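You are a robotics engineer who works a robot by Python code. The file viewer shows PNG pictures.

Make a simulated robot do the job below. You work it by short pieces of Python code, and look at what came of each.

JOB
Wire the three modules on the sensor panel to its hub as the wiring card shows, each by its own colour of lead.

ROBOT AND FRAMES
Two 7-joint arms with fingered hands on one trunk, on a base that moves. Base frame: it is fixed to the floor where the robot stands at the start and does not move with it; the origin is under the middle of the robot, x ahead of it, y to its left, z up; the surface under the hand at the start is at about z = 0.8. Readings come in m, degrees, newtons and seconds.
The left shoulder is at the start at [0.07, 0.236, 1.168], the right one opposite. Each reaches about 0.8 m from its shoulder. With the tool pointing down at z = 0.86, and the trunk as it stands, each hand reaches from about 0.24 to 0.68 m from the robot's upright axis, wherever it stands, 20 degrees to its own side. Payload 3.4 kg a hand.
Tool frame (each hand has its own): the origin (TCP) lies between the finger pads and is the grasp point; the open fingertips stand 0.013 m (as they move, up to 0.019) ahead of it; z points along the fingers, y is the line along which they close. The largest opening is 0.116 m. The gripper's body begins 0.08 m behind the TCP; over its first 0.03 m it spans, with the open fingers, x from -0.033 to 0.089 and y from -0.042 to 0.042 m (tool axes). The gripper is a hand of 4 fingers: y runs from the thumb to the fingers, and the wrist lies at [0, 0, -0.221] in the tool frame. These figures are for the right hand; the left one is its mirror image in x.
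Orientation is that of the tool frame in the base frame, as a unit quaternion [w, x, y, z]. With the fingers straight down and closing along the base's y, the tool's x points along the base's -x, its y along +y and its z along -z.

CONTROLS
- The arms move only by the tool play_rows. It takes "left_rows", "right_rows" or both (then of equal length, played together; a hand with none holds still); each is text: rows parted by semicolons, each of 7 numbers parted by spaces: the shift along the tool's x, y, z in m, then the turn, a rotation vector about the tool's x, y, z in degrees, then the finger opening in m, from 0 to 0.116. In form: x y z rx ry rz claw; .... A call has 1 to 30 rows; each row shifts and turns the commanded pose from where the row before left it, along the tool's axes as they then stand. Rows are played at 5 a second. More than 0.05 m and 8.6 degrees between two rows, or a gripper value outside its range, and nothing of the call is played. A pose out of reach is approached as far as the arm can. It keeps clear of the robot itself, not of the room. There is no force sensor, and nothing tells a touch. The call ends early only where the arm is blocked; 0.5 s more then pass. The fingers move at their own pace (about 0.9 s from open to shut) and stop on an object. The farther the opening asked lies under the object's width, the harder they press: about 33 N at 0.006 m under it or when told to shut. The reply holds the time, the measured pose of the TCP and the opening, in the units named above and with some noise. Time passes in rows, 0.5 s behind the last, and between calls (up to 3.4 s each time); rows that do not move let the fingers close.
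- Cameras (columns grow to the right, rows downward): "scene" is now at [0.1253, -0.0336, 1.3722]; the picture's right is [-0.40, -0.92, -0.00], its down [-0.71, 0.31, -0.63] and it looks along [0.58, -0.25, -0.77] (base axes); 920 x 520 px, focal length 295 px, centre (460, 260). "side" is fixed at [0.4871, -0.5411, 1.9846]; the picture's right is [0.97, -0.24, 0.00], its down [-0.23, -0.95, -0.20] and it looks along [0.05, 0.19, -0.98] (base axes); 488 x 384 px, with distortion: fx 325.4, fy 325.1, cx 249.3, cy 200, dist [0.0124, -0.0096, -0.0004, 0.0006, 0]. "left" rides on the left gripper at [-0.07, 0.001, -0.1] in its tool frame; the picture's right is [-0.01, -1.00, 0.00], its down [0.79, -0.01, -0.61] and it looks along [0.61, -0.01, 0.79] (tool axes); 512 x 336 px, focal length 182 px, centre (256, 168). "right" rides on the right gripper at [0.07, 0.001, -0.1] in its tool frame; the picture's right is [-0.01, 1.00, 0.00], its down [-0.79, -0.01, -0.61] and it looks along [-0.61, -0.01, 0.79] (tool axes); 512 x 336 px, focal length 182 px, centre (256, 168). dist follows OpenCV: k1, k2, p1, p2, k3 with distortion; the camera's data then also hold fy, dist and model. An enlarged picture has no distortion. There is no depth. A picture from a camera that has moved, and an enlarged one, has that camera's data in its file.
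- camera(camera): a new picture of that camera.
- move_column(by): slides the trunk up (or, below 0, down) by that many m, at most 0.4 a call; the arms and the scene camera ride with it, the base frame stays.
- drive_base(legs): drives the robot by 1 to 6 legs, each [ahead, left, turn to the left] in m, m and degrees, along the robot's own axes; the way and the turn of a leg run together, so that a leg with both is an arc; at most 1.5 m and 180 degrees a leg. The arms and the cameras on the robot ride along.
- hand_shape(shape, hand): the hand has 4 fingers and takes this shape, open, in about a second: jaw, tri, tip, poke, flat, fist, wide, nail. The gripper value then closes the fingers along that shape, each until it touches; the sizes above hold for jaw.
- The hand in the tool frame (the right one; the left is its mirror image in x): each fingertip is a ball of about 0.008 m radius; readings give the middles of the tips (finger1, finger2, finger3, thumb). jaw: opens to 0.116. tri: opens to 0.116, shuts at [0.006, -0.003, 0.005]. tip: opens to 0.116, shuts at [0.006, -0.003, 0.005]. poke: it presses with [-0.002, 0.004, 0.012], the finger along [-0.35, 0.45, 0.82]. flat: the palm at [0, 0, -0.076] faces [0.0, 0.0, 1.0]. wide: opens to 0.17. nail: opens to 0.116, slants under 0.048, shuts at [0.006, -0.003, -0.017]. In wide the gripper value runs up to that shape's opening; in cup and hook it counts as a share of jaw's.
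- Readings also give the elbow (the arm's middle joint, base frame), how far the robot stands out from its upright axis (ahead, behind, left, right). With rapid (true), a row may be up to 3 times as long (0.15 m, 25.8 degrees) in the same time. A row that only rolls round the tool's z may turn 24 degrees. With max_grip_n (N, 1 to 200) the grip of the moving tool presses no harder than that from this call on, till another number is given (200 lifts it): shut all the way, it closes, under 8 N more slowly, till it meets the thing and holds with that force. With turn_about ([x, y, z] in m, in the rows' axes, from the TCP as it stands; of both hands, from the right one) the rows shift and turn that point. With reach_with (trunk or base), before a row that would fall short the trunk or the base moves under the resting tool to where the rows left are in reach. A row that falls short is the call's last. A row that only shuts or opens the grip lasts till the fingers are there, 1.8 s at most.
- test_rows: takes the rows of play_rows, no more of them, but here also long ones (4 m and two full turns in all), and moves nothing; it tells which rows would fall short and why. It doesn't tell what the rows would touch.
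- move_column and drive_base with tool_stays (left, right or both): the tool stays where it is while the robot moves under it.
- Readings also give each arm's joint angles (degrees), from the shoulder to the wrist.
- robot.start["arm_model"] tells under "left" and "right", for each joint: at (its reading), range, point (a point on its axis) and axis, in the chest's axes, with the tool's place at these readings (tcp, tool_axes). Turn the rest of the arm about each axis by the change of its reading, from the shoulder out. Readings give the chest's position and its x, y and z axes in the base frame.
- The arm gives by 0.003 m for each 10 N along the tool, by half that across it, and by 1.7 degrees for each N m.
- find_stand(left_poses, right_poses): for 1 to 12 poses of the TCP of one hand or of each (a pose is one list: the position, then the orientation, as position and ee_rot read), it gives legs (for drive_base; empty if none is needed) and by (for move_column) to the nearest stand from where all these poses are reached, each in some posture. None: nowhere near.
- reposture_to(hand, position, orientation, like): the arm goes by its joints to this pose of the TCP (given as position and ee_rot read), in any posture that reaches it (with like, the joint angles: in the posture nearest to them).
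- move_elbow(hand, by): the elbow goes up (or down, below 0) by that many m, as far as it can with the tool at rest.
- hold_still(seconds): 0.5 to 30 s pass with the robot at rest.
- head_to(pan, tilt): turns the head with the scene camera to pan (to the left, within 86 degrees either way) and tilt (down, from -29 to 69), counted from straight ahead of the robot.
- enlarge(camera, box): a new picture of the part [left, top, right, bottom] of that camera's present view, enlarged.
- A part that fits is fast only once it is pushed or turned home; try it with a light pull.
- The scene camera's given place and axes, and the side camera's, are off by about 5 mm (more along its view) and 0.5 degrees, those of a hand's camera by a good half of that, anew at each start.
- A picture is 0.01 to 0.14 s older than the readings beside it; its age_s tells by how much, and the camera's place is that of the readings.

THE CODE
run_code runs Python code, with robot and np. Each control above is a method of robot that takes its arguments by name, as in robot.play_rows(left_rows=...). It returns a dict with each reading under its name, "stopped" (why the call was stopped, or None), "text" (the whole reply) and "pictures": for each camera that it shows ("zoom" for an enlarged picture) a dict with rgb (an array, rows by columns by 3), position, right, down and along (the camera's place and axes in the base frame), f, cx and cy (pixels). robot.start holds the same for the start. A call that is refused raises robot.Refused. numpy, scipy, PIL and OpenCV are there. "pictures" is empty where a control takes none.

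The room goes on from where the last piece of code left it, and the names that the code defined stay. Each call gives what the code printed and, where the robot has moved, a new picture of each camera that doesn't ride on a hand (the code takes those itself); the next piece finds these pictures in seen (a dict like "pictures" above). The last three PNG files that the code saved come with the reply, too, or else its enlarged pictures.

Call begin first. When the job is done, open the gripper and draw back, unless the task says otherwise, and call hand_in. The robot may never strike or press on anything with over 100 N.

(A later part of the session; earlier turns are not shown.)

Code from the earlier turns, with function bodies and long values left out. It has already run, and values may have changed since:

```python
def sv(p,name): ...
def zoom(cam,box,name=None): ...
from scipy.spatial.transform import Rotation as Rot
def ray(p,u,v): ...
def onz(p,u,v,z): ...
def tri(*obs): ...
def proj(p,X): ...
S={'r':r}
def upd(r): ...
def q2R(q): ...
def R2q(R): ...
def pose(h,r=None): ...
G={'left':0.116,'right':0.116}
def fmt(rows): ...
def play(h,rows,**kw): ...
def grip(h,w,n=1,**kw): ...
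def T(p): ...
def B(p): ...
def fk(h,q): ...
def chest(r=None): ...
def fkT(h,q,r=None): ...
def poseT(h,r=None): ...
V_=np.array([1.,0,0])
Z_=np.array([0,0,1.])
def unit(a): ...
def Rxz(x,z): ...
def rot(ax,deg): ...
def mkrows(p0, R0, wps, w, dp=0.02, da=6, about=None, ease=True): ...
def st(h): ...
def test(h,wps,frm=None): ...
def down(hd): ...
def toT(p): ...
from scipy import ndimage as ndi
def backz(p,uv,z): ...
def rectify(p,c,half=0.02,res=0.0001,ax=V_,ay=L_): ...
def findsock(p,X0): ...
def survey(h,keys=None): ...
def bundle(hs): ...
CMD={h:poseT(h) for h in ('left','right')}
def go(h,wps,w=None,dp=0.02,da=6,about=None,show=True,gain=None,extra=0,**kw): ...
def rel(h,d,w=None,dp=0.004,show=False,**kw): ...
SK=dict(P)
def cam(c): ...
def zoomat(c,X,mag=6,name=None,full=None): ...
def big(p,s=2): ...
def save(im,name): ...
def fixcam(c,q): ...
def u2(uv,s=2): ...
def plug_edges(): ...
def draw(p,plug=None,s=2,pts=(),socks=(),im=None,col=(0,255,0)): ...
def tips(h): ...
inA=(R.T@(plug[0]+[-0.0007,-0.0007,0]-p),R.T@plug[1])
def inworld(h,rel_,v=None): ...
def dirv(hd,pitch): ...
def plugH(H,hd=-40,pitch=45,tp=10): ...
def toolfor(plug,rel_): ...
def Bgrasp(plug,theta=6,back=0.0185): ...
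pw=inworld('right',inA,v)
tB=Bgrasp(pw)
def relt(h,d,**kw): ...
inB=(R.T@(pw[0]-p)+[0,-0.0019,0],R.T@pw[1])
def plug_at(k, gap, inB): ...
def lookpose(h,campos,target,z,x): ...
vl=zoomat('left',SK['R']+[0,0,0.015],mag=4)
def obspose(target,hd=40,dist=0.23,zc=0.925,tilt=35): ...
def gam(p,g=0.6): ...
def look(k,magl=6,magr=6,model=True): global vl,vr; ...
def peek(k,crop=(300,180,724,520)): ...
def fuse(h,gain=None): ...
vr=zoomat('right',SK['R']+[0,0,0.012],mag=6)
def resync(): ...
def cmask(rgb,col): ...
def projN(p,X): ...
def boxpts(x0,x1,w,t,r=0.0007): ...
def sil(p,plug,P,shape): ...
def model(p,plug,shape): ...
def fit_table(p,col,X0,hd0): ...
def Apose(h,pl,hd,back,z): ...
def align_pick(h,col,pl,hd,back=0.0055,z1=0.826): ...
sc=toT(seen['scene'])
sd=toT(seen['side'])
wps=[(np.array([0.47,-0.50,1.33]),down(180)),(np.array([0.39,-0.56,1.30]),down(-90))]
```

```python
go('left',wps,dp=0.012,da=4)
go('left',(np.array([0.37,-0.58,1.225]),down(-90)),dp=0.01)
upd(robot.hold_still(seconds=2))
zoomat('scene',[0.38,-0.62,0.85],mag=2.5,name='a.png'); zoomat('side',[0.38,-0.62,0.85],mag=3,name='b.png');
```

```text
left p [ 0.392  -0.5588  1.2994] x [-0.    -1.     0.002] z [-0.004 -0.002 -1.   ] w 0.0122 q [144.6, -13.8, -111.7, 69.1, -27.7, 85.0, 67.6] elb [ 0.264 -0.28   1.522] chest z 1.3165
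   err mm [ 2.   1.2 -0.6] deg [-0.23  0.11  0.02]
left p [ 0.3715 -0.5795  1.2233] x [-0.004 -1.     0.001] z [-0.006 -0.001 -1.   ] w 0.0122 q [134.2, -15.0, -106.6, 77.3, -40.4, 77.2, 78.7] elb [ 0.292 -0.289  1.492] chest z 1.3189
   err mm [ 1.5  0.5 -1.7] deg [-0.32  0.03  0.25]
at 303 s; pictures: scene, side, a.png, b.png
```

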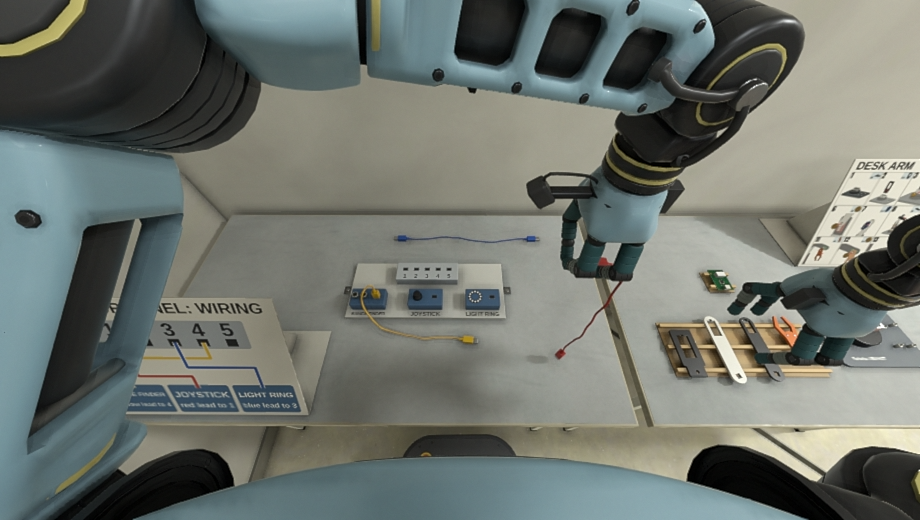

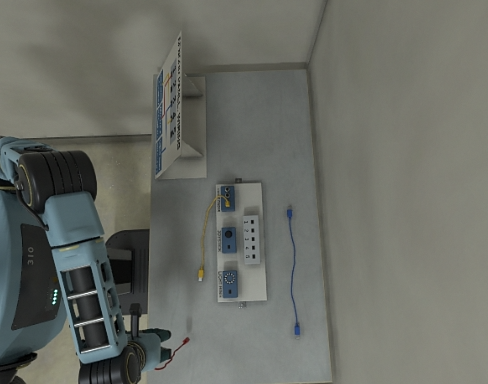

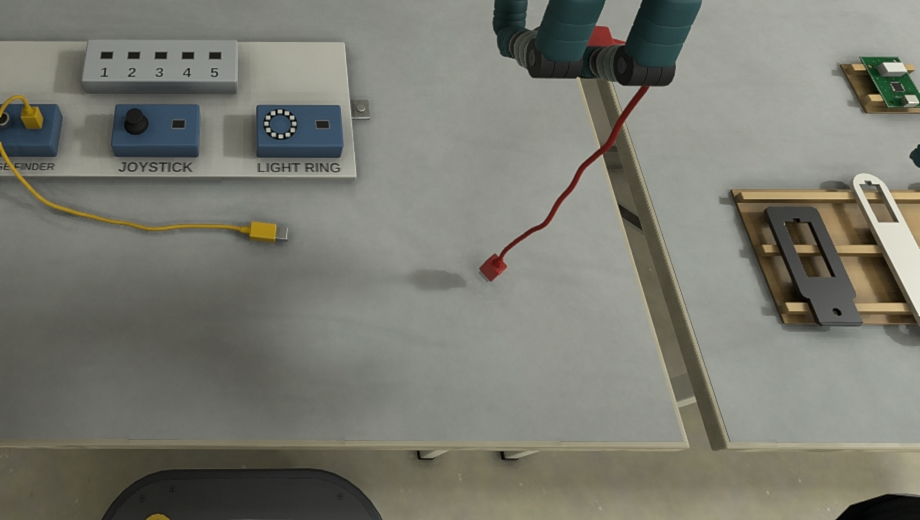

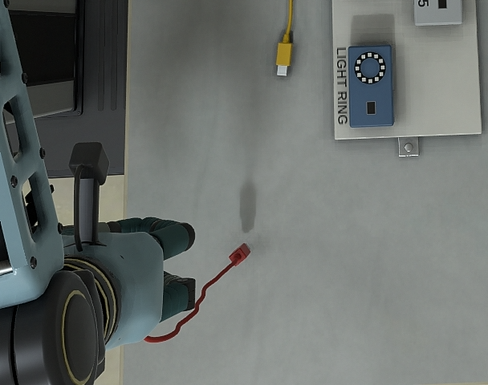

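```python
path=[(0.37,-0.575,1.20),(0.365,-0.52,1.165),(0.36,-0.45,1.11),(0.35,-0.38,1.03),(0.345,-0.32,0.94)]
go('left',[(np.array(p_),down(-90)) for p_ in path],dp=0.012)
zoomat('scene',[0.37,-0.56,0.81],mag=3,name='a.png'); zoomat('side',[0.37,-0.62,0.81],mag=5,name='b.png');
```

```text
left p [ 0.3479 -0.3186  0.9389] x [-0.003 -1.    -0.003] z [ 0.003  0.003 -1.   ] w 0.0122 q [115.9, 11.7, -146.9, 126.0, -97.5, 34.8, 103.8] elb [ 0.358 -0.146  1.416] chest z 1.3167
   err mm [ 2.9  1.4 -1.1] deg [ 0.14 -0.18  0.18]
at 313 s; pictures: scene, side, a.png, b.png
```

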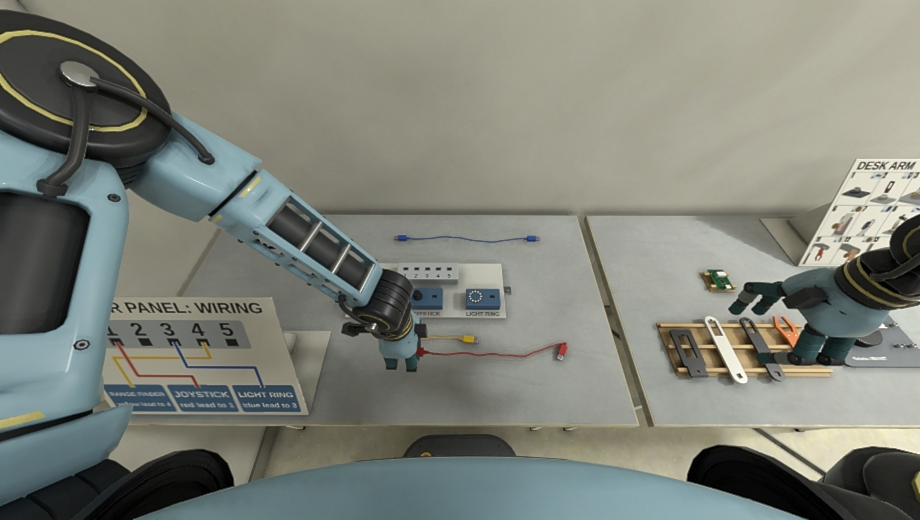

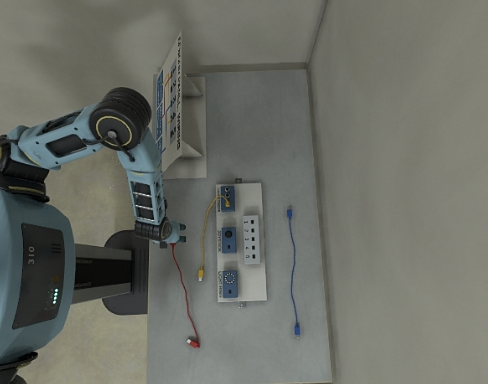

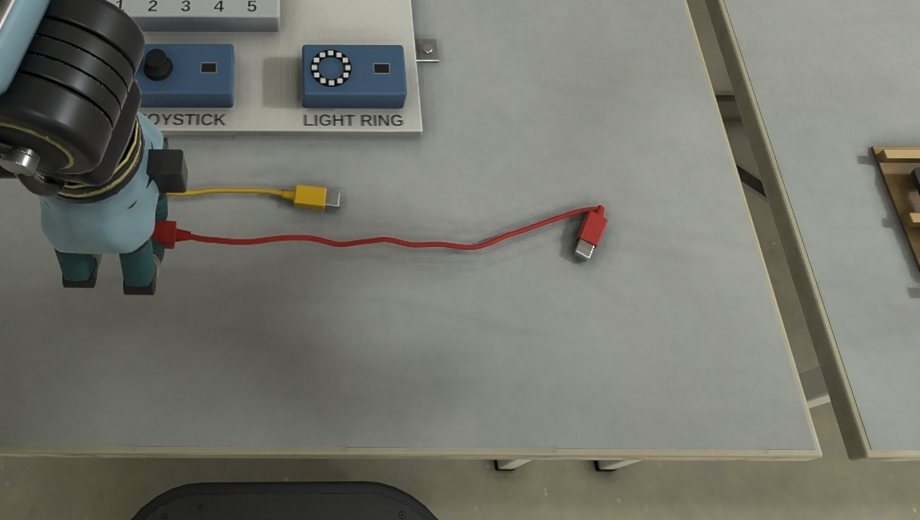

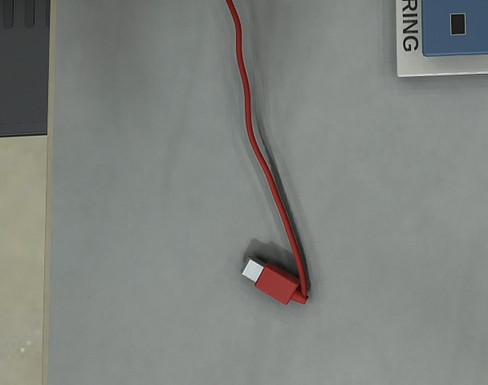

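```python
go('left',[(np.array([0.345,-0.27,0.875]),down(-90)),(np.array([0.34,-0.225,0.85]),down(-90))],dp=0.008)
zoomat('scene',[0.37,-0.56,0.81],mag=3,name='a.png')
go('left',[(np.array([0.34,-0.25,0.83]),down(-90)),(np.array([0.34,-0.255,0.8142]),down(-90))],dp=0.004)
grip('left',0.034,n=2); rel('left',[0,0,0.05],dp=0.01)
v=zoomat('left',[0.34,-0.27,0.806],mag=3); save(big(gam(v)),'b.png')
go('left',(np.array([0.47,-0.20,1.14]),down(180)))
```

```text
left p [ 0.3414 -0.2246  0.8505] x [-0.    -1.    -0.002] z [ 0.004  0.002 -1.   ] w 0.0122 q [84.5, 46.1, -136.6, 118.8, -124.5, 50.0, 86.3] elb [ 0.302 -0.003  1.278] chest z 1.3192
   err mm [1.4 0.4 0.5] deg [ 0.23 -0.11  0.02]
left p [ 0.3416 -0.2539  0.814 ] x [-0. -1. -0.] z [ 0.003  0.    -1.   ] w 0.0122 q [69.7, 42.7, -124.4, 111.7, -128.5, 54.7, 85.5] elb [ 0.296 -0.019  1.227] chest z 1.3169
   err mm [ 1.6  1.1 -0.2] deg [ 0.16 -0.02  0.02]
left p [ 0.4727 -0.1988  1.1413] x [-1.    -0.001  0.002] z [-0.002 -0.002 -1.   ] w 0.0341 q [111.0, 56.5, -106.2, 112.1, -78.7, 87.2, -37.3] elb [0.265 0.025 1.37 ] chest z 1.3173
   err mm [2.7 1.2 1.3] deg [ 0.13  0.1  -0.07]
at 330 s; pictures: scene, side, a.png, b.png
```

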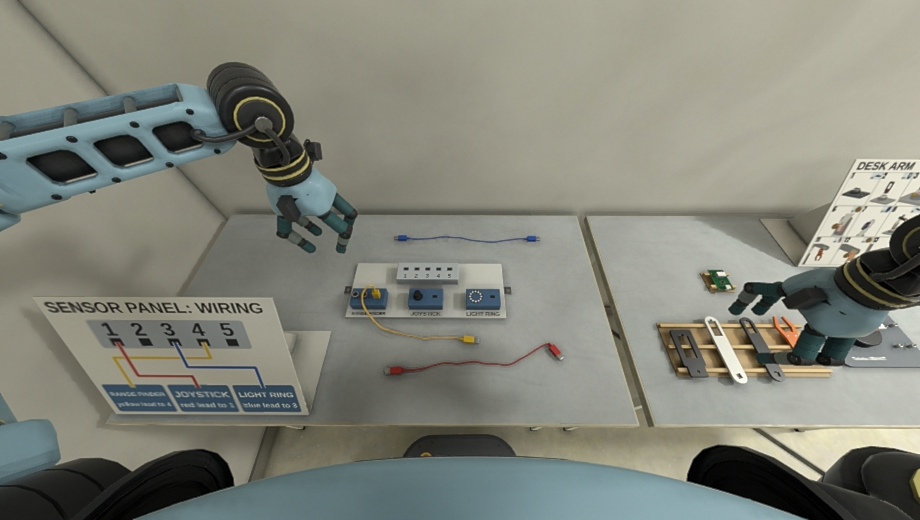

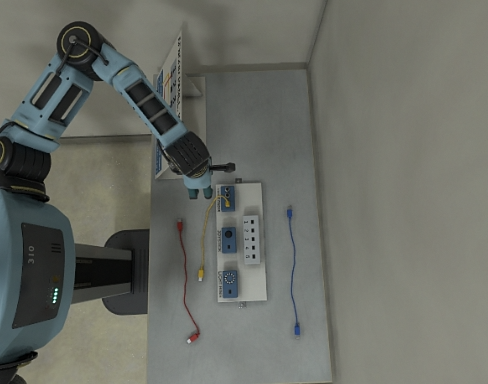

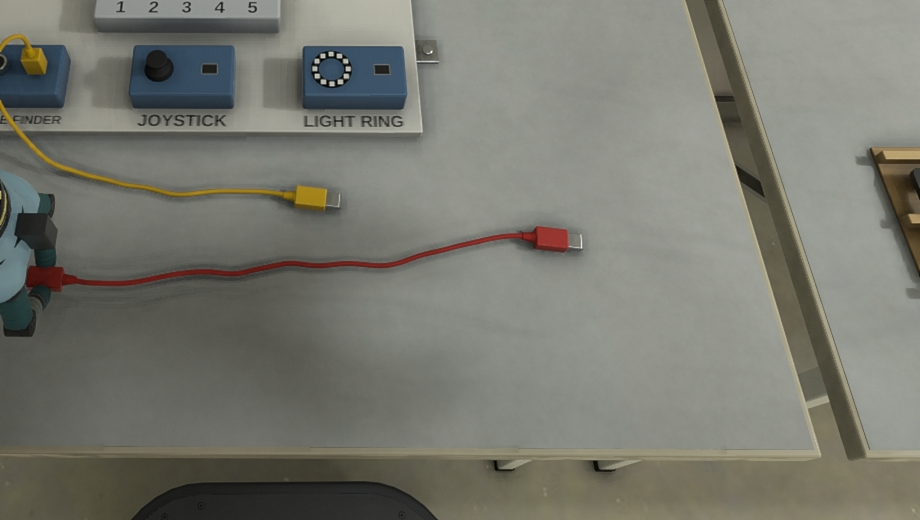

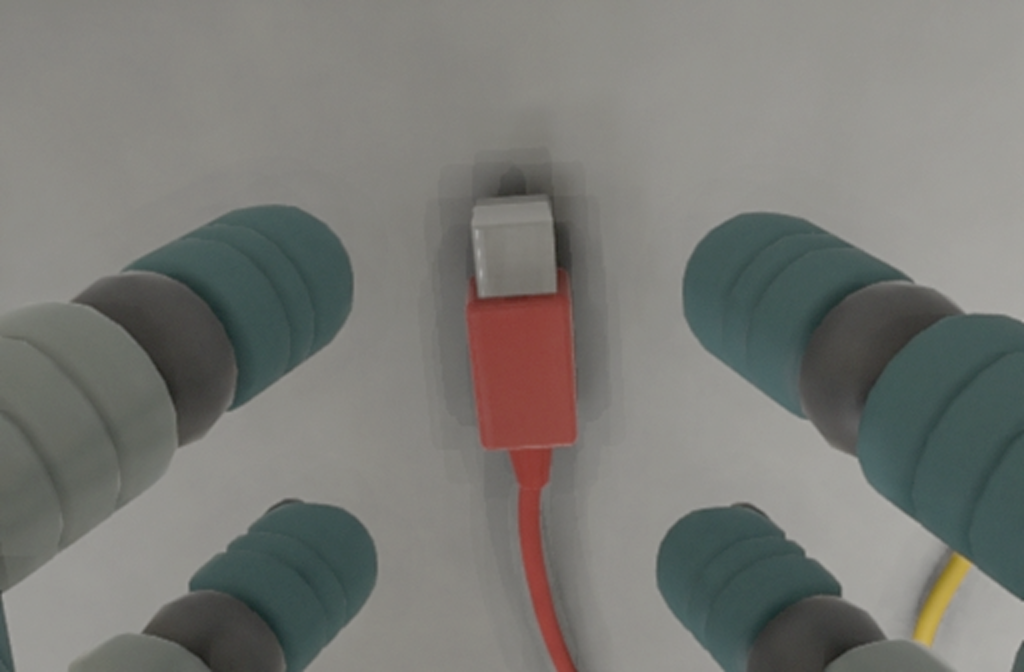

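```python
upd(robot.move_column(by=-0.075)); upd(robot.drive_base(legs=[[0.04,0,0]])); resync()
def locate(col,X0,hd0,c='scene'):
    v=zoomat(c,X0,mag=6); m=cmask(v['rgb'],col)>0.5
    k=max(3,int(0.007*v['f']/np.linalg.norm(v['position']-X0))); mo=ndi.binary_opening(m,np.ones((k,k)))
    lab,n=ndi.label(mo); cs=[backz(v,np.array(ndi.center_of_mass(lab==i))[::-1],0.807)[0] for i in range(1,n+1)]
    c0=min(cs,key=lambda q:np.linalg.norm(q-X0)); 
    pl,hd=fit_table(v,col,c0+0.0125*dirv(hd0,0),hd0); return pl,hd,draw(v,pl,s=1)
pl,hd,im=locate('red',np.array([0.38,-0.66,0.806]),-135); save(im,'b.png')
t=Apose('right',pl,hd,0.0055,0.875); go('right',[(t[0]+[0,-0.02,0.1],t[1]),t],w=0.05); upd(robot.hold_still(seconds=0.5))
v=zoomat('right',pl[0],mag=4); pl,hd=fit_table(v,'red',pl[0],hd); save(draw(gam(v),pl),'a.png')
```

```text
robot [ 0.0741 -0.4275] 0.5999999999999996
fit [ 0.3858 -0.6571  0.8058] hd -146.0 res 0.84
   (CMD reset)
right p [ 0.375  -0.7162  0.9825] x [-0.729 -0.685  0.003] z [-0.004 -0.    -1.   ] w 0.0496 q [54.8, 93.9, -64.8, 144.2, -96.6, 82.6, 99.0] elb [ 0.169 -0.935  1.246] chest z 1.2408
   err mm [  0.4 -51.5 107.5] deg [-0.16  0.2  -9.21]
fit [ 0.3803 -0.6634  0.8058] hd -146.8 res 0.28
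at 336 s; pictures: scene, side, b.png, a.png
```

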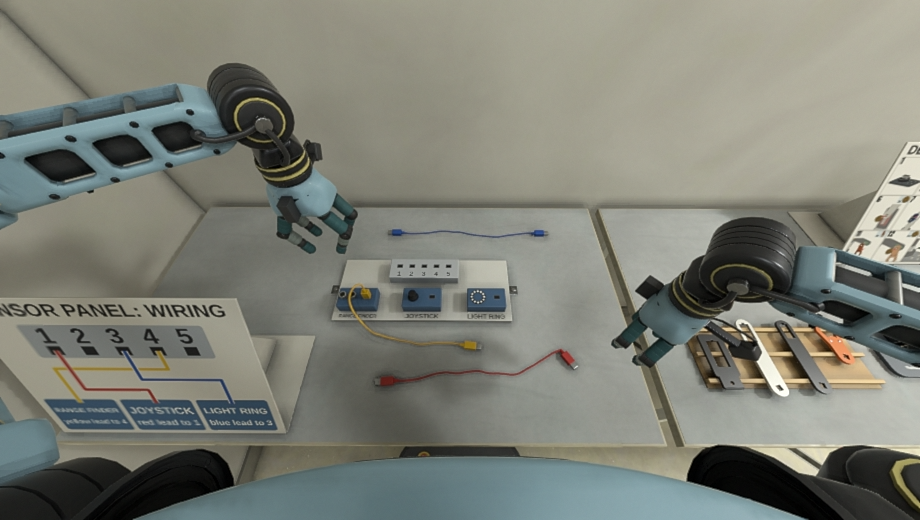

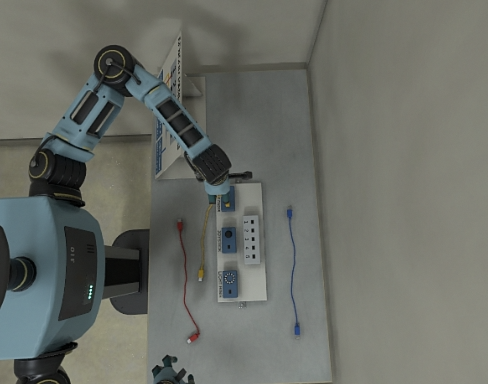

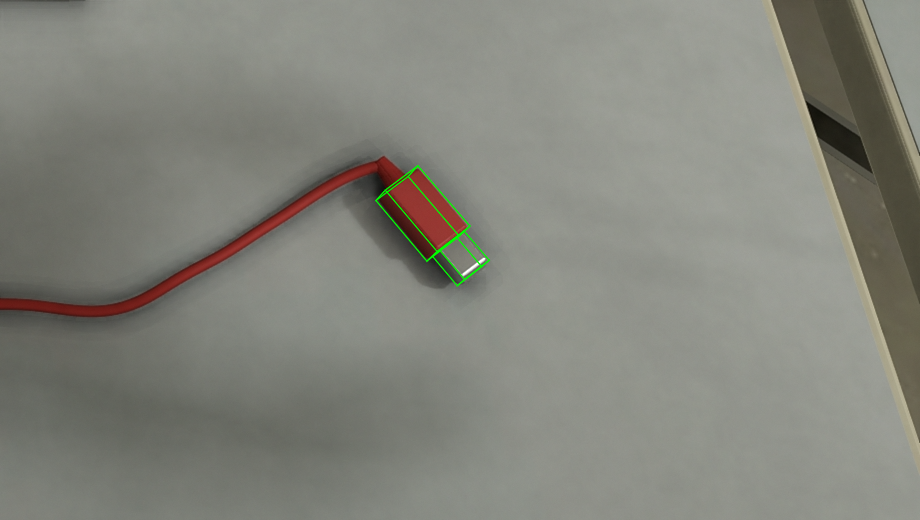

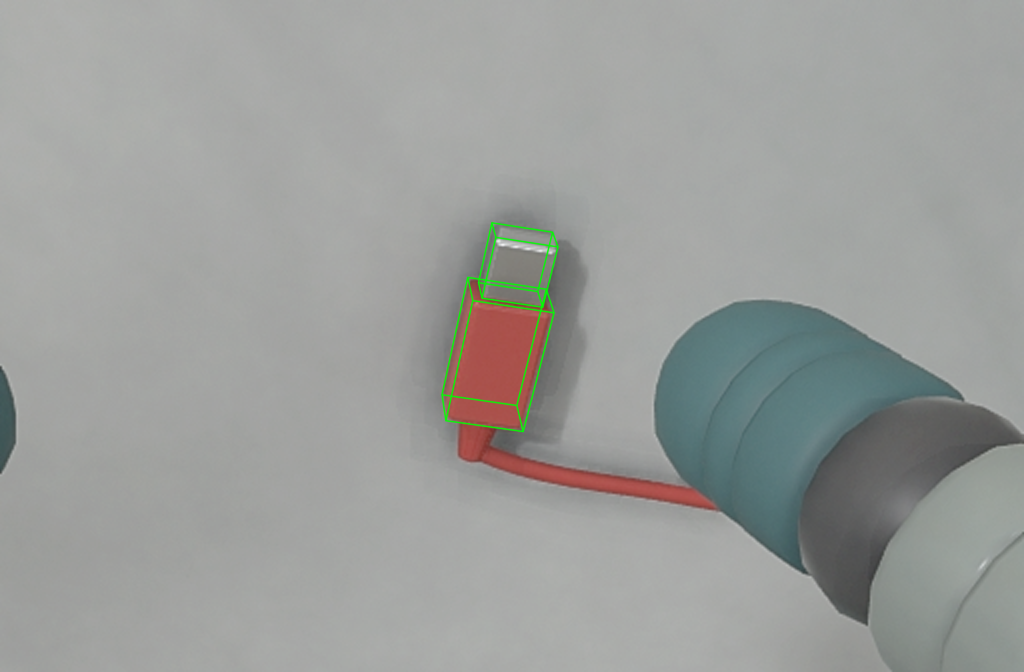

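```python
def play(h,rows,**kw):
    out=None
    for i in range(0,len(rows),30):
        out=upd(robot.play_rows(**{h+'_rows':fmt(rows[i:i+30])},**kw)); G[h]=rows[min(i+30,len(rows))-1][6]
        odd=[l for l in out['text'].split('\n') if l.split(':')[0] not in KNOWN]
        if odd: print('REPLY:',odd)
        if out.get('stopped') or any('short' in l for l in odd): break
    return out
KNOWN={l.split(':')[0] for l in S['r']['text'].split('\n')}; print(KNOWN)
go('right',(np.array([0.385,-0.70,0.89]),down(-140)))
t=Apose('right',pl,hd,0.0055,0.86); go('right',t); upd(robot.hold_still(seconds=0.5))
v=zoomat('right',pl[0],mag=4); pl,hd=fit_table(v,'red',pl[0],hd)
pl,hd,im=align_pick('right','red',pl,hd); save(im,'a.png')
```

```text
{'clock', 'right_elbow', 'left_fingertips', 'chest position', 'chest axes', 'head pan, tilt', 'right_ee_rot', 'left_elbow', 'robot x, y, heading', 'right_shape', 'left_ee_rot', 'left_shape', 'left_joint angles', 'left_gripper_width', 'stands out', 'right_position', 'right_gripper_width', 'trunk travel left (down, up)', 'right_joint angles', 'right_fingertips', 'left_position'}
REPLY: ["right joints allow a turn about the tool's z of: [60.0, -280.0]"]
right p [ 0.3858 -0.7005  0.8913] x [-0.762 -0.647 -0.   ] z [-0.001  0.002 -1.   ] w 0.0496 q [44.4, 82.9, -73.0, 136.3, -114.7, 74.6, 106.4] elb [ 0.205 -0.929  1.204] chest z 1.2408
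   err mm [ 0.8 -0.5  1.3] deg [-0.11 -0.03 -0.35]
REPLY: ["right joints allow a turn about the tool's z of: [50.0, -290.0]"]
right p [ 0.3684 -0.6711  0.8596] x [-0.836 -0.549 -0.002] z [ 0.003 -0.001 -1.   ] w 0.0496 q [43.1, 76.4, -79.7, 136.2, -124.1, 73.9, 121.2] elb [ 0.219 -0.921  1.181] chest z 1.2436
   err mm [-0.6 -0.3 -0.4] deg [ 0.13 -0.09 -0.08]
fit [ 0.3811 -0.6633  0.8058] hd -147.0 res 0.31
REPLY: ["right joints allow a turn about the tool's z of: [50.0, -300.0]"]
fit [ 0.3814 -0.6627  0.8058] hd -146.8 res 0.28
move [  0.4  -0.4 -12.3] [-0.2  0.1  0.3]
REPLY: ["right joints allow a turn about the tool's z of: [50.0, -300.0]"]
right p [ 0.3698 -0.6714  0.8132] x [-0.835 -0.551  0.002] z [-0.002 -0.001 -1.   ] w 0.035 q [38.9, 72.0, -82.2, 129.0, -129.5, 69.4, 120.9] elb [ 0.229 -0.91   1.16 ] chest z 1.2435
   err mm [-0.3 -0.6 -0.4] deg [-0.11 -0.09 -0.16]
at 343 s; pictures: scene, side, a.png
```

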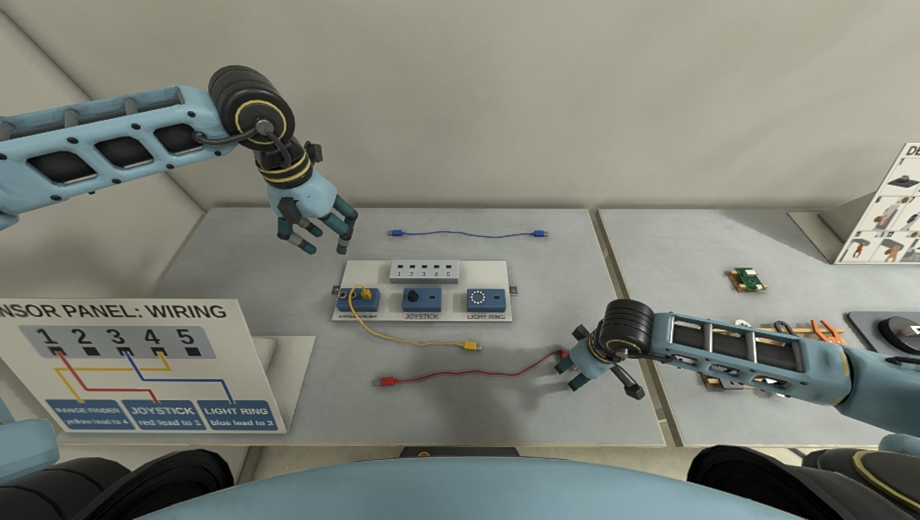

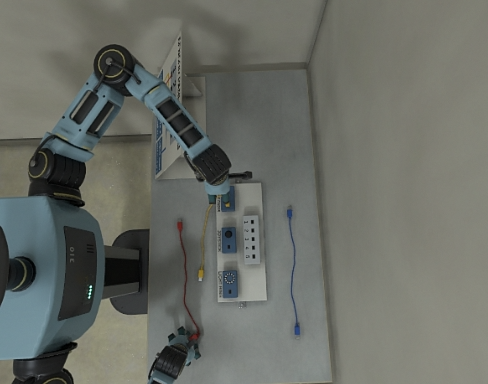

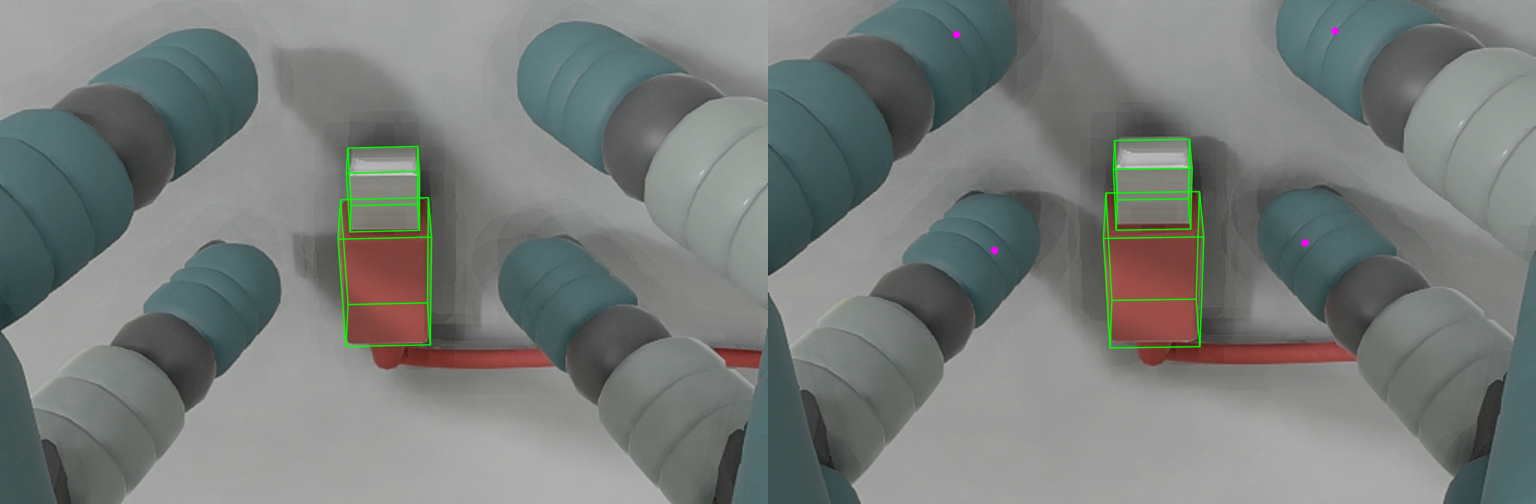

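```python
KNOWN|={"right joints allow a turn about the tool's z of","left joints allow a turn about the tool's z of"}
def closeA(col,pl,hd):
    global inA
    grip('right',0.020); r=grip('right',0.008,n=2,max_grip_n=20); print(r['right_gripper_width'],r['right_fingertips'])
    v=zoomat('right',pl[0]-0.008*pl[1][:,0],mag=3); pl,hd=fit_table(v,col,pl[0],hd)
    p,R=v['tool']; inA=(R.T@(pl[0]-p),R.T@pl[1]); print('inA',inA[0],np.degrees(Rot.from_matrix(inA[1]@rot(V_,180)).as_rotvec()).round(1))
    rel('right',[0,0,0.03],dp=0.005)
    return draw(gam(v),pl,s=1.5)
def showA():
    v=zoomat('right',inworld('right',inA)[0]-0.008*inworld('right',inA)[1][:,0],mag=3); return v,draw(gam(v),inworld('right',inA,v),s=1.5)
i1=closeA('red',pl,hd)
pH=plugH([0.53,-0.43,1.0]); tA=toolfor(pH,inA)
go('right',[(np.array([0.41,-0.62,0.90]),down(-110)),(np.array([0.46,-0.52,0.96]),down(-50))],dp=0.015,da=5)
go('right',tA,dp=0.015,da=5); upd(robot.hold_still(seconds=0.5))
v,i2=showA(); save(np.hstack([i1,i2]),'a.png')
zoomat('scene',pH[0]+[-0.05,0,-0.05],mag=2.5,name='b.png');
```

```text
0.0094 [[0.0191, 0.0116, 0.0047], [-0.0187, 0.0141, 0.0069], [-0.0189, -0.0148, 0.005], [0.0194, -0.0119, 0.0041]]
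fit [ 0.382  -0.6632  0.8058] hd -146.5 res 0.19
inA [-0.0132  0.0001  0.0087] [ 0.2  0.2 -0.1]
right p [ 0.4612 -0.5202  0.9612] x [ 0.641 -0.768 -0.001] z [-0.003 -0.001 -1.   ] w 0.0093 q [67.2, 39.4, -78.0, 118.9, -106.7, 96.0, 37.8] elb [ 0.366 -0.812  1.161] chest z 1.243
   err mm [ 1.2 -0.2  1.2] deg [-0.16 -0.04  0.16]
right p [ 0.534  -0.4438  0.9913] x [ 0.546 -0.449 -0.708] z [ 0.53   0.839 -0.123] w 0.0094 q [23.3, 55.0, -60.2, 118.4, -130.6, -1.6, 42.5] elb [ 0.238 -0.871  1.086] chest z 1.2413
   err mm [ 1.5 -0.5 -0.5] deg [-0.24 -0.17 -0.1 ]
at 358 s; pictures: scene, side, a.png, b.png
```

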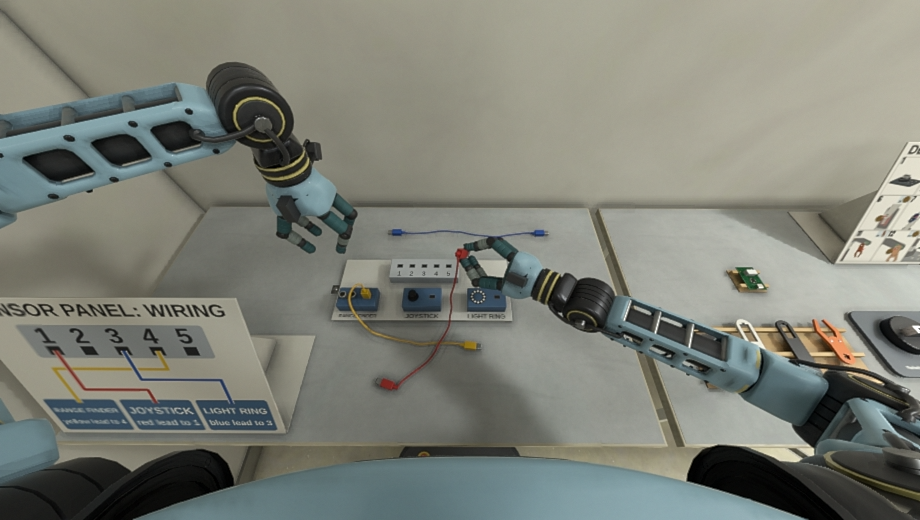

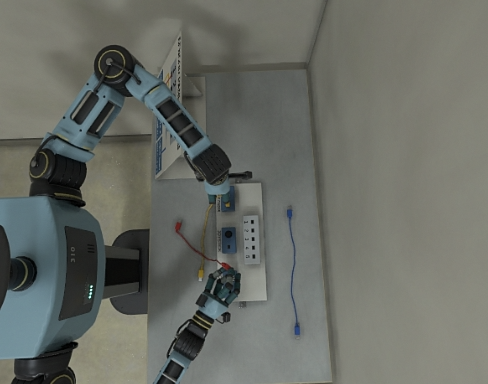

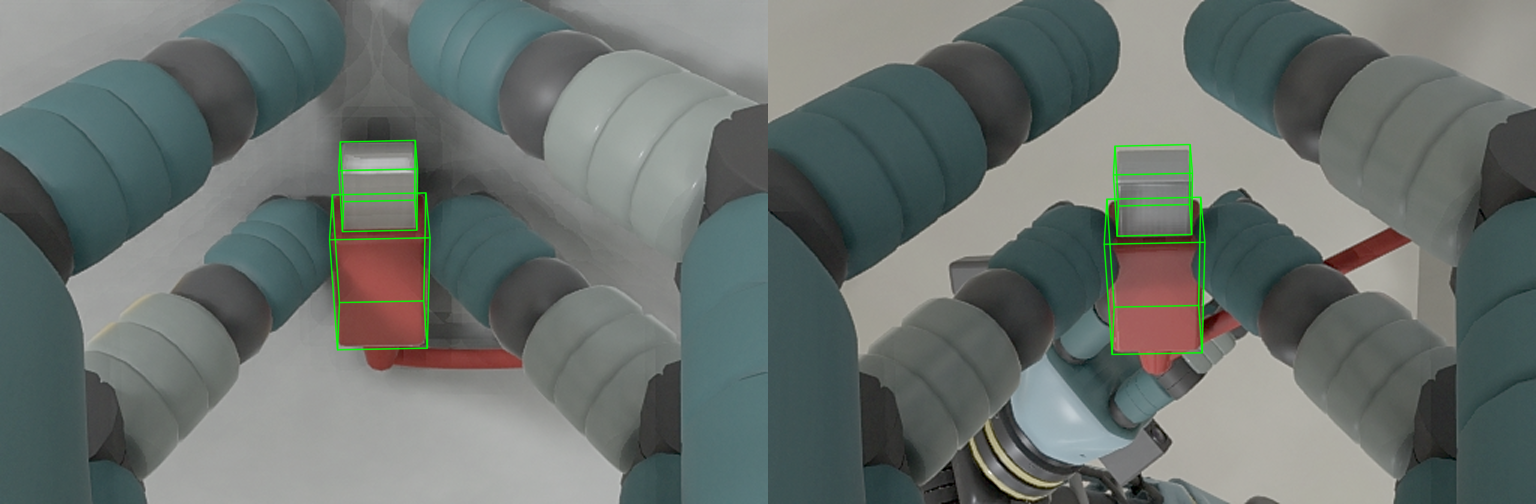

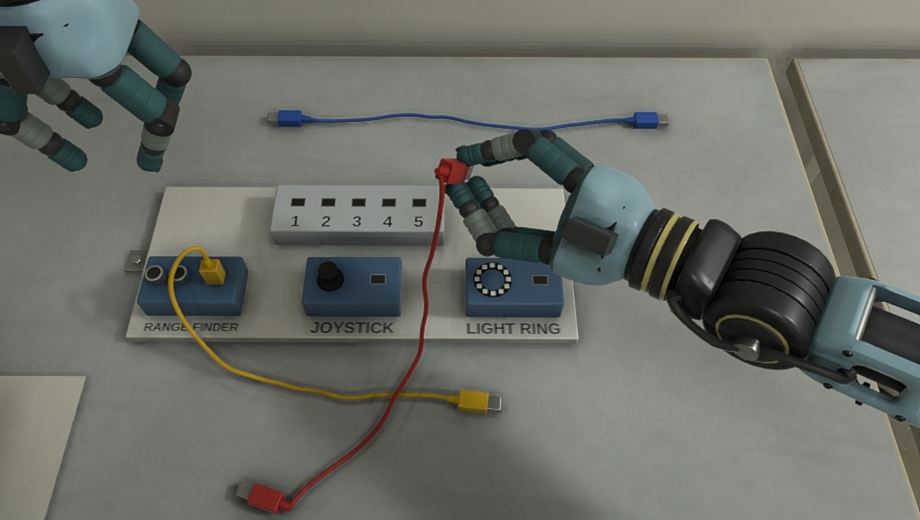

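```python
def approachB(v):
    global pw,tB
    pw=inworld('right',inA,v); tB=Bgrasp(pw,back=0.0175)
    preB=(tB[0]-0.07*tB[1][:,2]-0.06*tB[1][:,0],tB[1])
    go('left',preB,w=0.028)
    go('left',(tB[0]-0.025*tB[1][:,2],tB[1]),dp=0.012); upd(robot.hold_still(seconds=0.5))
    return showB()
def showB(mag=3):
    global vl,vr
    c=pw[0]-0.015*pw[1][:,0]
    vl=zoomat('left',c,mag=mag); vr=zoomat('right',c-0.008*pw[1][:,0],mag=mag)
    p,R=vl['tool']; print('plug in B',(R.T@(pw[0]-p)*1000).round(1))
    save(np.hstack([draw(gam(vl),pw,pts=tips('left'))[:,150:874],draw(gam(vr),inworld('right',inA,vr),pts=tips('left'))[:,150:874]]),'a.png')
approachB(v)
```

```text
left p [ 0.5241 -0.4064  1.1178] x [-0.585  0.257 -0.769] z [ 0.612 -0.482 -0.627] w 0.0278 q [106.0, 48.2, -101.8, 137.0, -128.9, 53.2, -13.8] elb [0.337 0.001 1.295] chest z 1.2445
   err mm [ 2.   0.8 -1.6] deg [ 0.04 -0.17 -0.08]
left p [ 0.5153 -0.4127  1.046 ] x [-0.585  0.257 -0.769] z [ 0.612 -0.482 -0.627] w 0.0278 q [96.5, 45.6, -107.9, 137.0, -147.0, 53.1, -5.9] elb [ 0.353 -0.006  1.253] chest z 1.2382
   err mm [0.9 0.5 0.9] deg [ 0.04 -0.17 -0.08]
plug in B [21.  -0.3 46.3]
at 364 s; pictures: scene, side, a.png
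```

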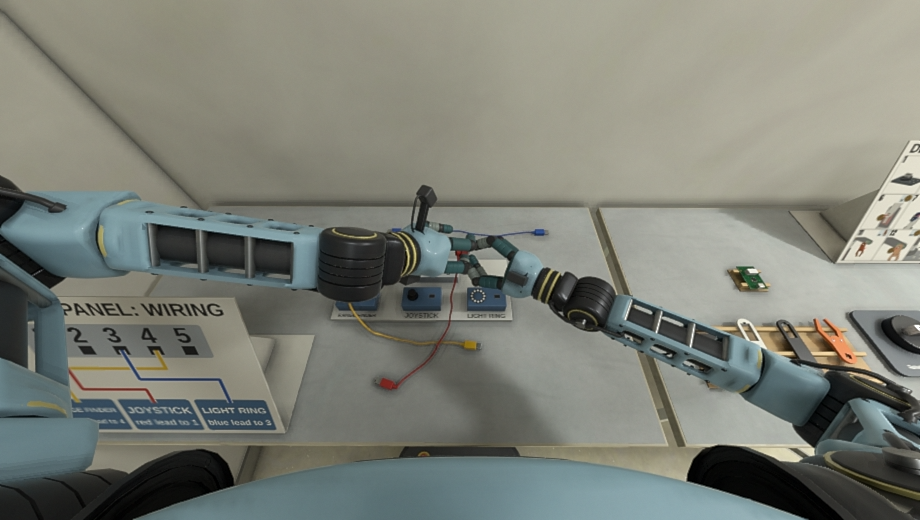

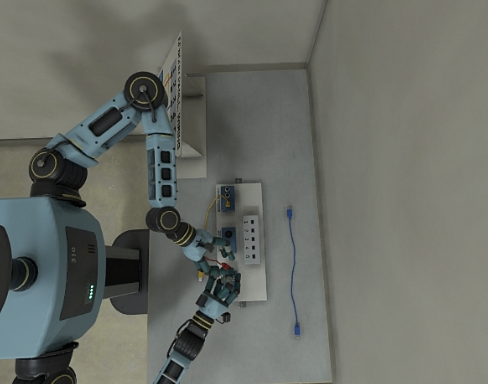

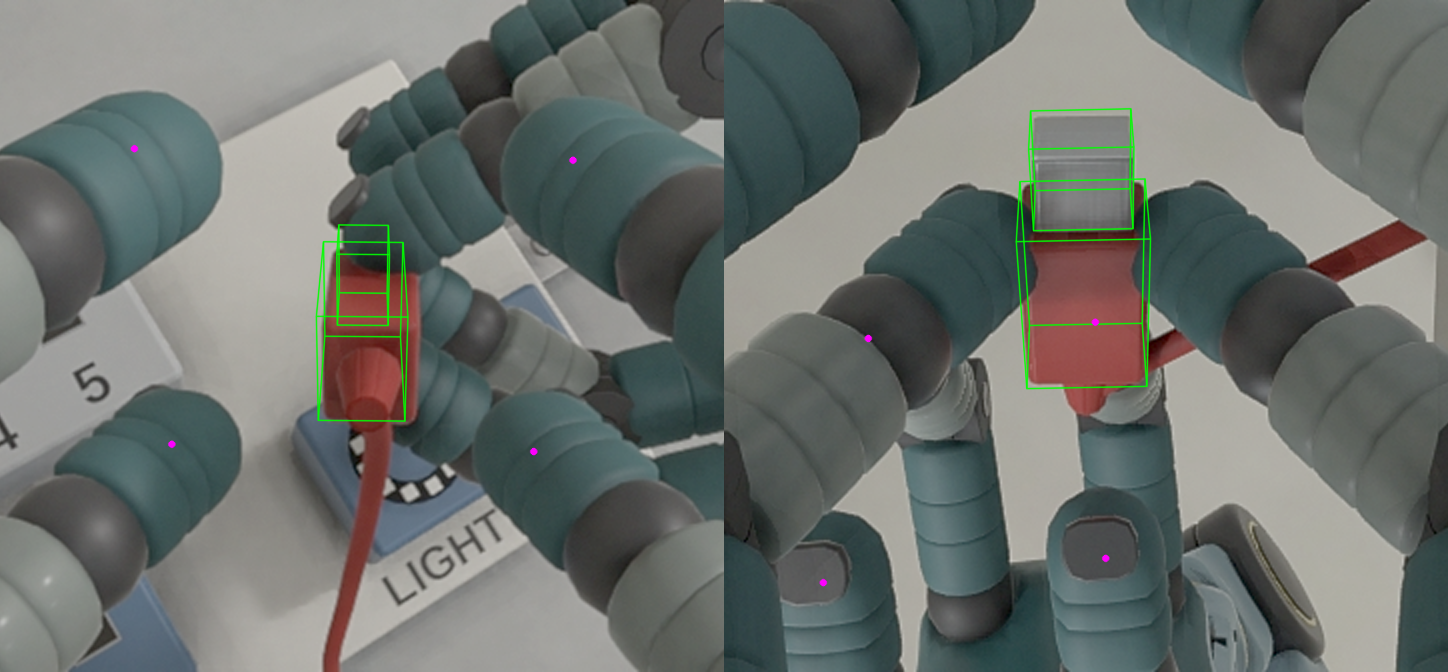

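```python
dy=-0.0016; pw=(pw[0]+CMD['left'][1]@np.array([0,-0.0013,0]),pw[1])
relt('left',[0,dy,0.025],dp=0.006); upd(robot.hold_still(seconds=0.5)); showB()
```

```text
plug in B [21.5 -0.2 21.4]
at 366 s; pictures: scene, side, a.png
```

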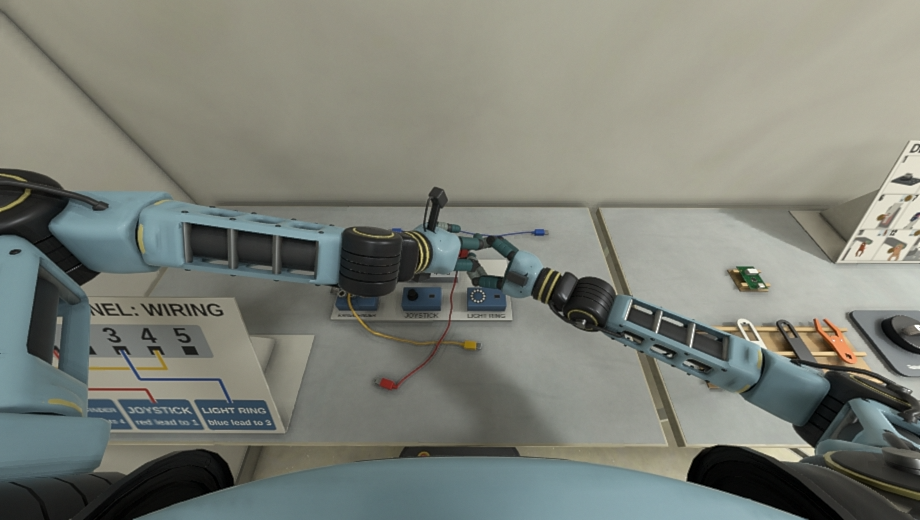

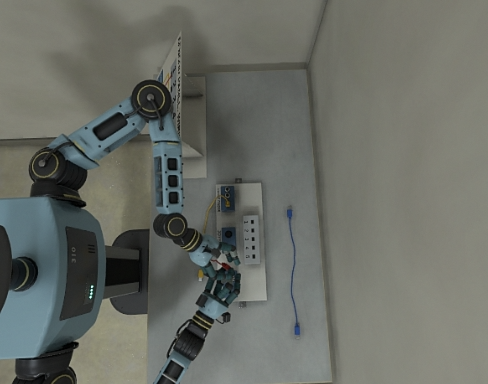

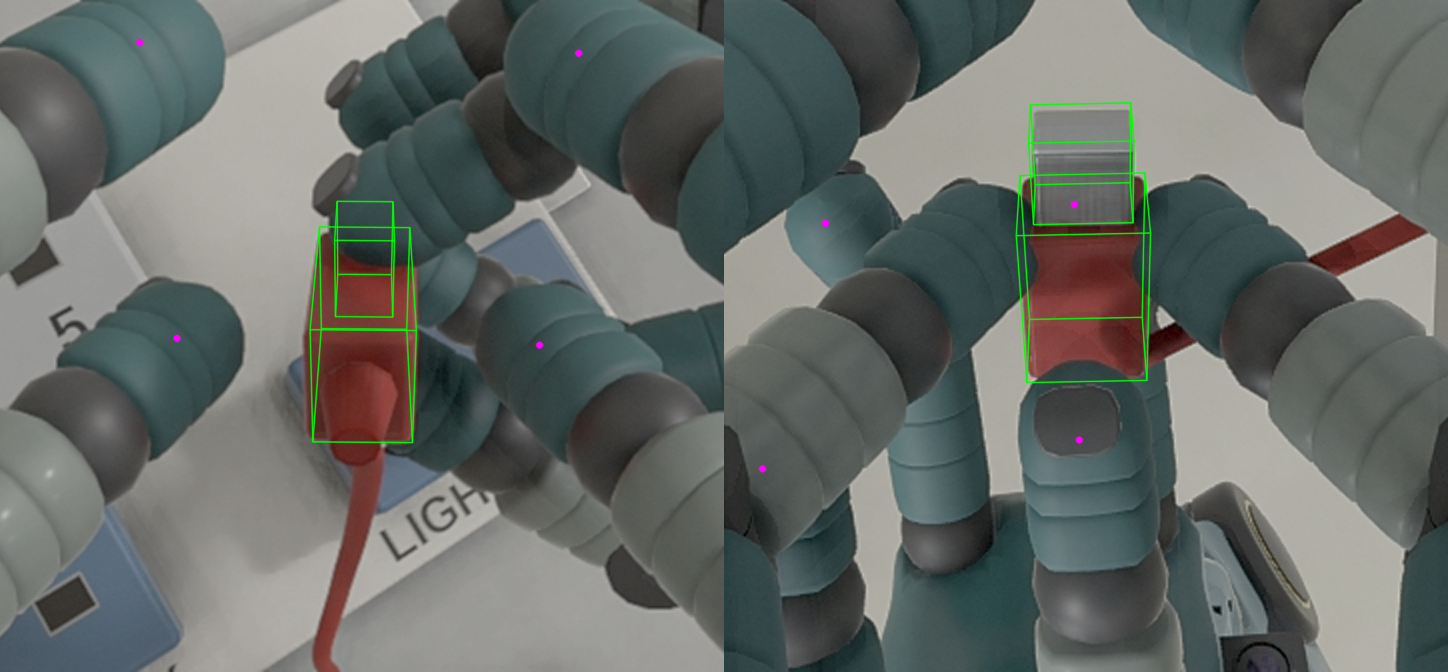

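```python
def transfer():
    global inB,vl,vr
    grip('left',0.016); r=grip('left',0.002,n=2,max_grip_n=30); print(r['left_gripper_width'],r['left_fingertips'])
    if abs(r['left_fingertips'][1][1]-r['left_fingertips'][2][1])<0.017: print('NOT HELD'); return
    p,R=vl['tool']; inB=(R.T@(pw[0]-p),R.T@pw[1])
    grip('right',0.028,n=2)
    relt('right',[0.02,0,-0.012],dp=0.006); relt('right',[0.01,0,-0.03],dp=0.01); upd(robot.hold_still(seconds=0.5))
    showB2()
def showB2():
    global vl,vr
    c=inworld('left',inB); c=c[0]-0.005*c[1][:,0]
    vl=zoomat('left',c,mag=5); vr=zoomat('right',c,mag=6); pl=inworld('left',inB,vl)
    save(np.hstack([draw(gam(vl),pl)[:,150:874],draw(gam(vr),pl)[:,150:874]]),'a.png'); print('inB',inB[0]*1000,inB[1].round(3))
transfer()
```

```text
0.0024 [[-0.0199, 0.0045, 0.004], [0.0192, 0.0115, 0.0043], [0.0189, -0.0106, 0.0038], [-0.0191, -0.004, 0.0033]]
inB [21.5111 -0.1683 21.4351] [[ 0.107 -0.994  0.004]
 [-0.    -0.004 -1.   ]
 [ 0.994  0.107 -0.001]]
at 373 s; pictures: scene, side, a.png
```

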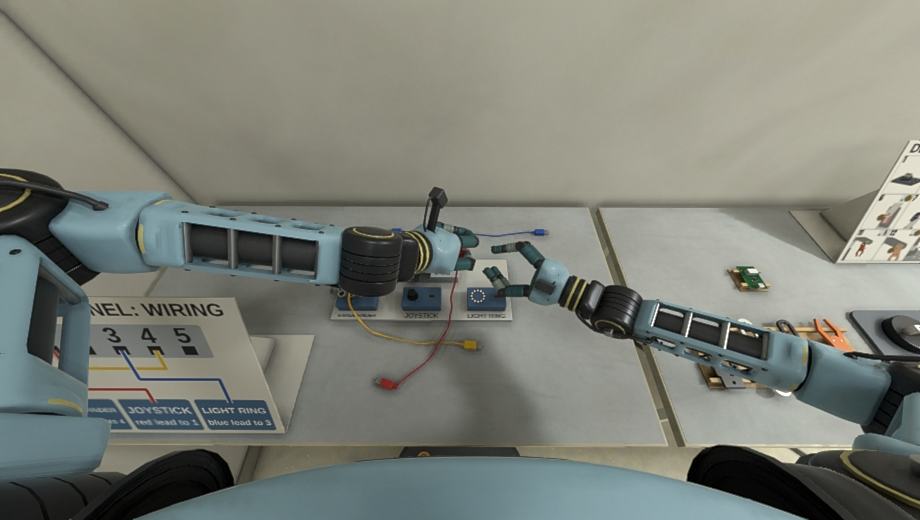

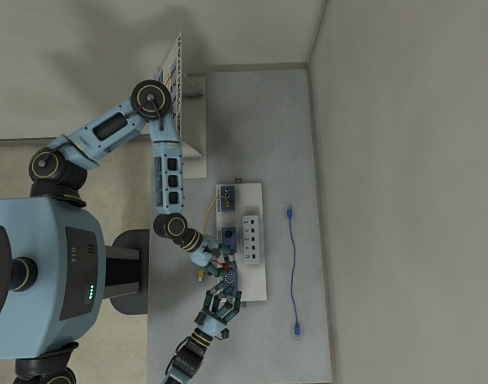

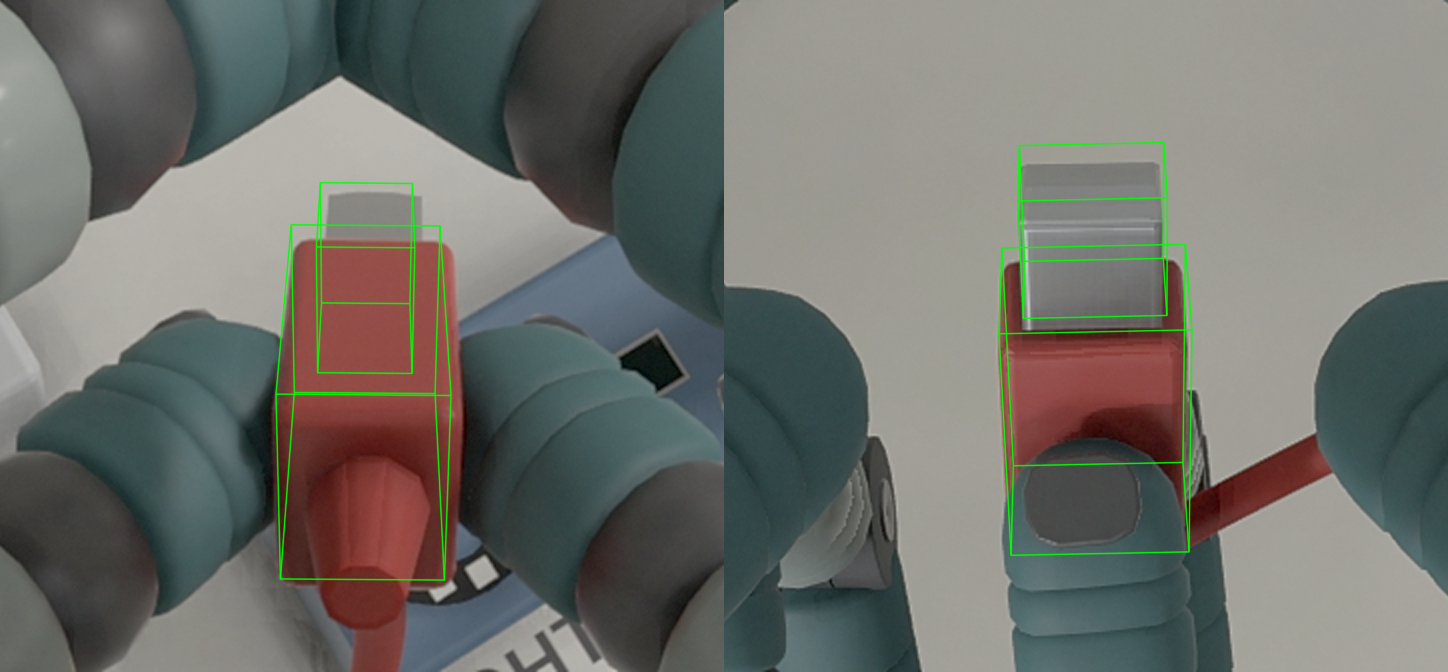

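```python
inB=(inB[0]+[0,-0.0005,-0.0014],inB[1])
relt('right',[0,0,-0.06],dp=0.02)
tI=toolfor(plug_at('J',0.02,inB),inB)
go('left',(np.array([0.48,-0.36,0.98]),rot(Z_,20)@tI[1]),dp=0.015,da=5)
go('left',[(tI[0]+[-0.015,0.01,0.04],tI[1]),(tI[0]+[0,0,0.01],tI[1]),tI],dp=0.01,da=5)
tO=obspose(SK['J'],hd=50,dist=0.24,zc=0.93); print(tO[0])
wpsO=[(np.array([0.46,-0.60,0.97]),Rxz(-dirv(70,-35),dirv(70,55))),(tO[0]+[0,-0.06,0.03],tO[1]),tO]
test('right',wpsO)
vl=zoomat('left',SK['J']+[0,0,0.015],mag=2.5); save(draw(gam(vl),inworld('left',inB,vl),socks=[SK['J']]),'a.png')
```

```text
left p [ 0.4797 -0.3592  0.9793] x [-0.34   0.935 -0.105] z [ 0.034 -0.099 -0.995] w 0.0028 q [109.2, 31.2, -116.4, 114.6, -81.9, 62.9, -82.7] elb [ 0.378 -0.066  1.306] chest z 1.2359
   err mm [-0.3  0.8 -0.7] deg [0.13 0.13 0.25]
left p [ 0.5211 -0.3761  0.8972] x [ 0.001  0.995 -0.104] z [-0.002 -0.104 -0.995] w 0.0028 q [96.7, 22.2, -118.9, 96.8, -84.3, 57.5, -110.0] elb [ 0.407 -0.105  1.252] chest z 1.2358
   err mm [ 0.  -0.   1.1] deg [0.14 0.18 0.25]
[ 0.4396 -0.4544  0.8899]
right hand would fall short: row 2, 3, 4 (row 2: joint 5 at its end (1 is at the shoulder); short by 0.021 m and 20.0 degrees; another posture of the arm reaches the last pose; with reach_with the robot looks for a place from which the rows are in reach)
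right fingertips at the last pose, as now bent (base frame): [[0.313, -0.526, 0.874], [0.337, -0.507, 0.897], [0.364, -0.541, 0.896], [0.34, -0.56, 0.874]]
at 382 s; pictures: scene, side, a.png
```

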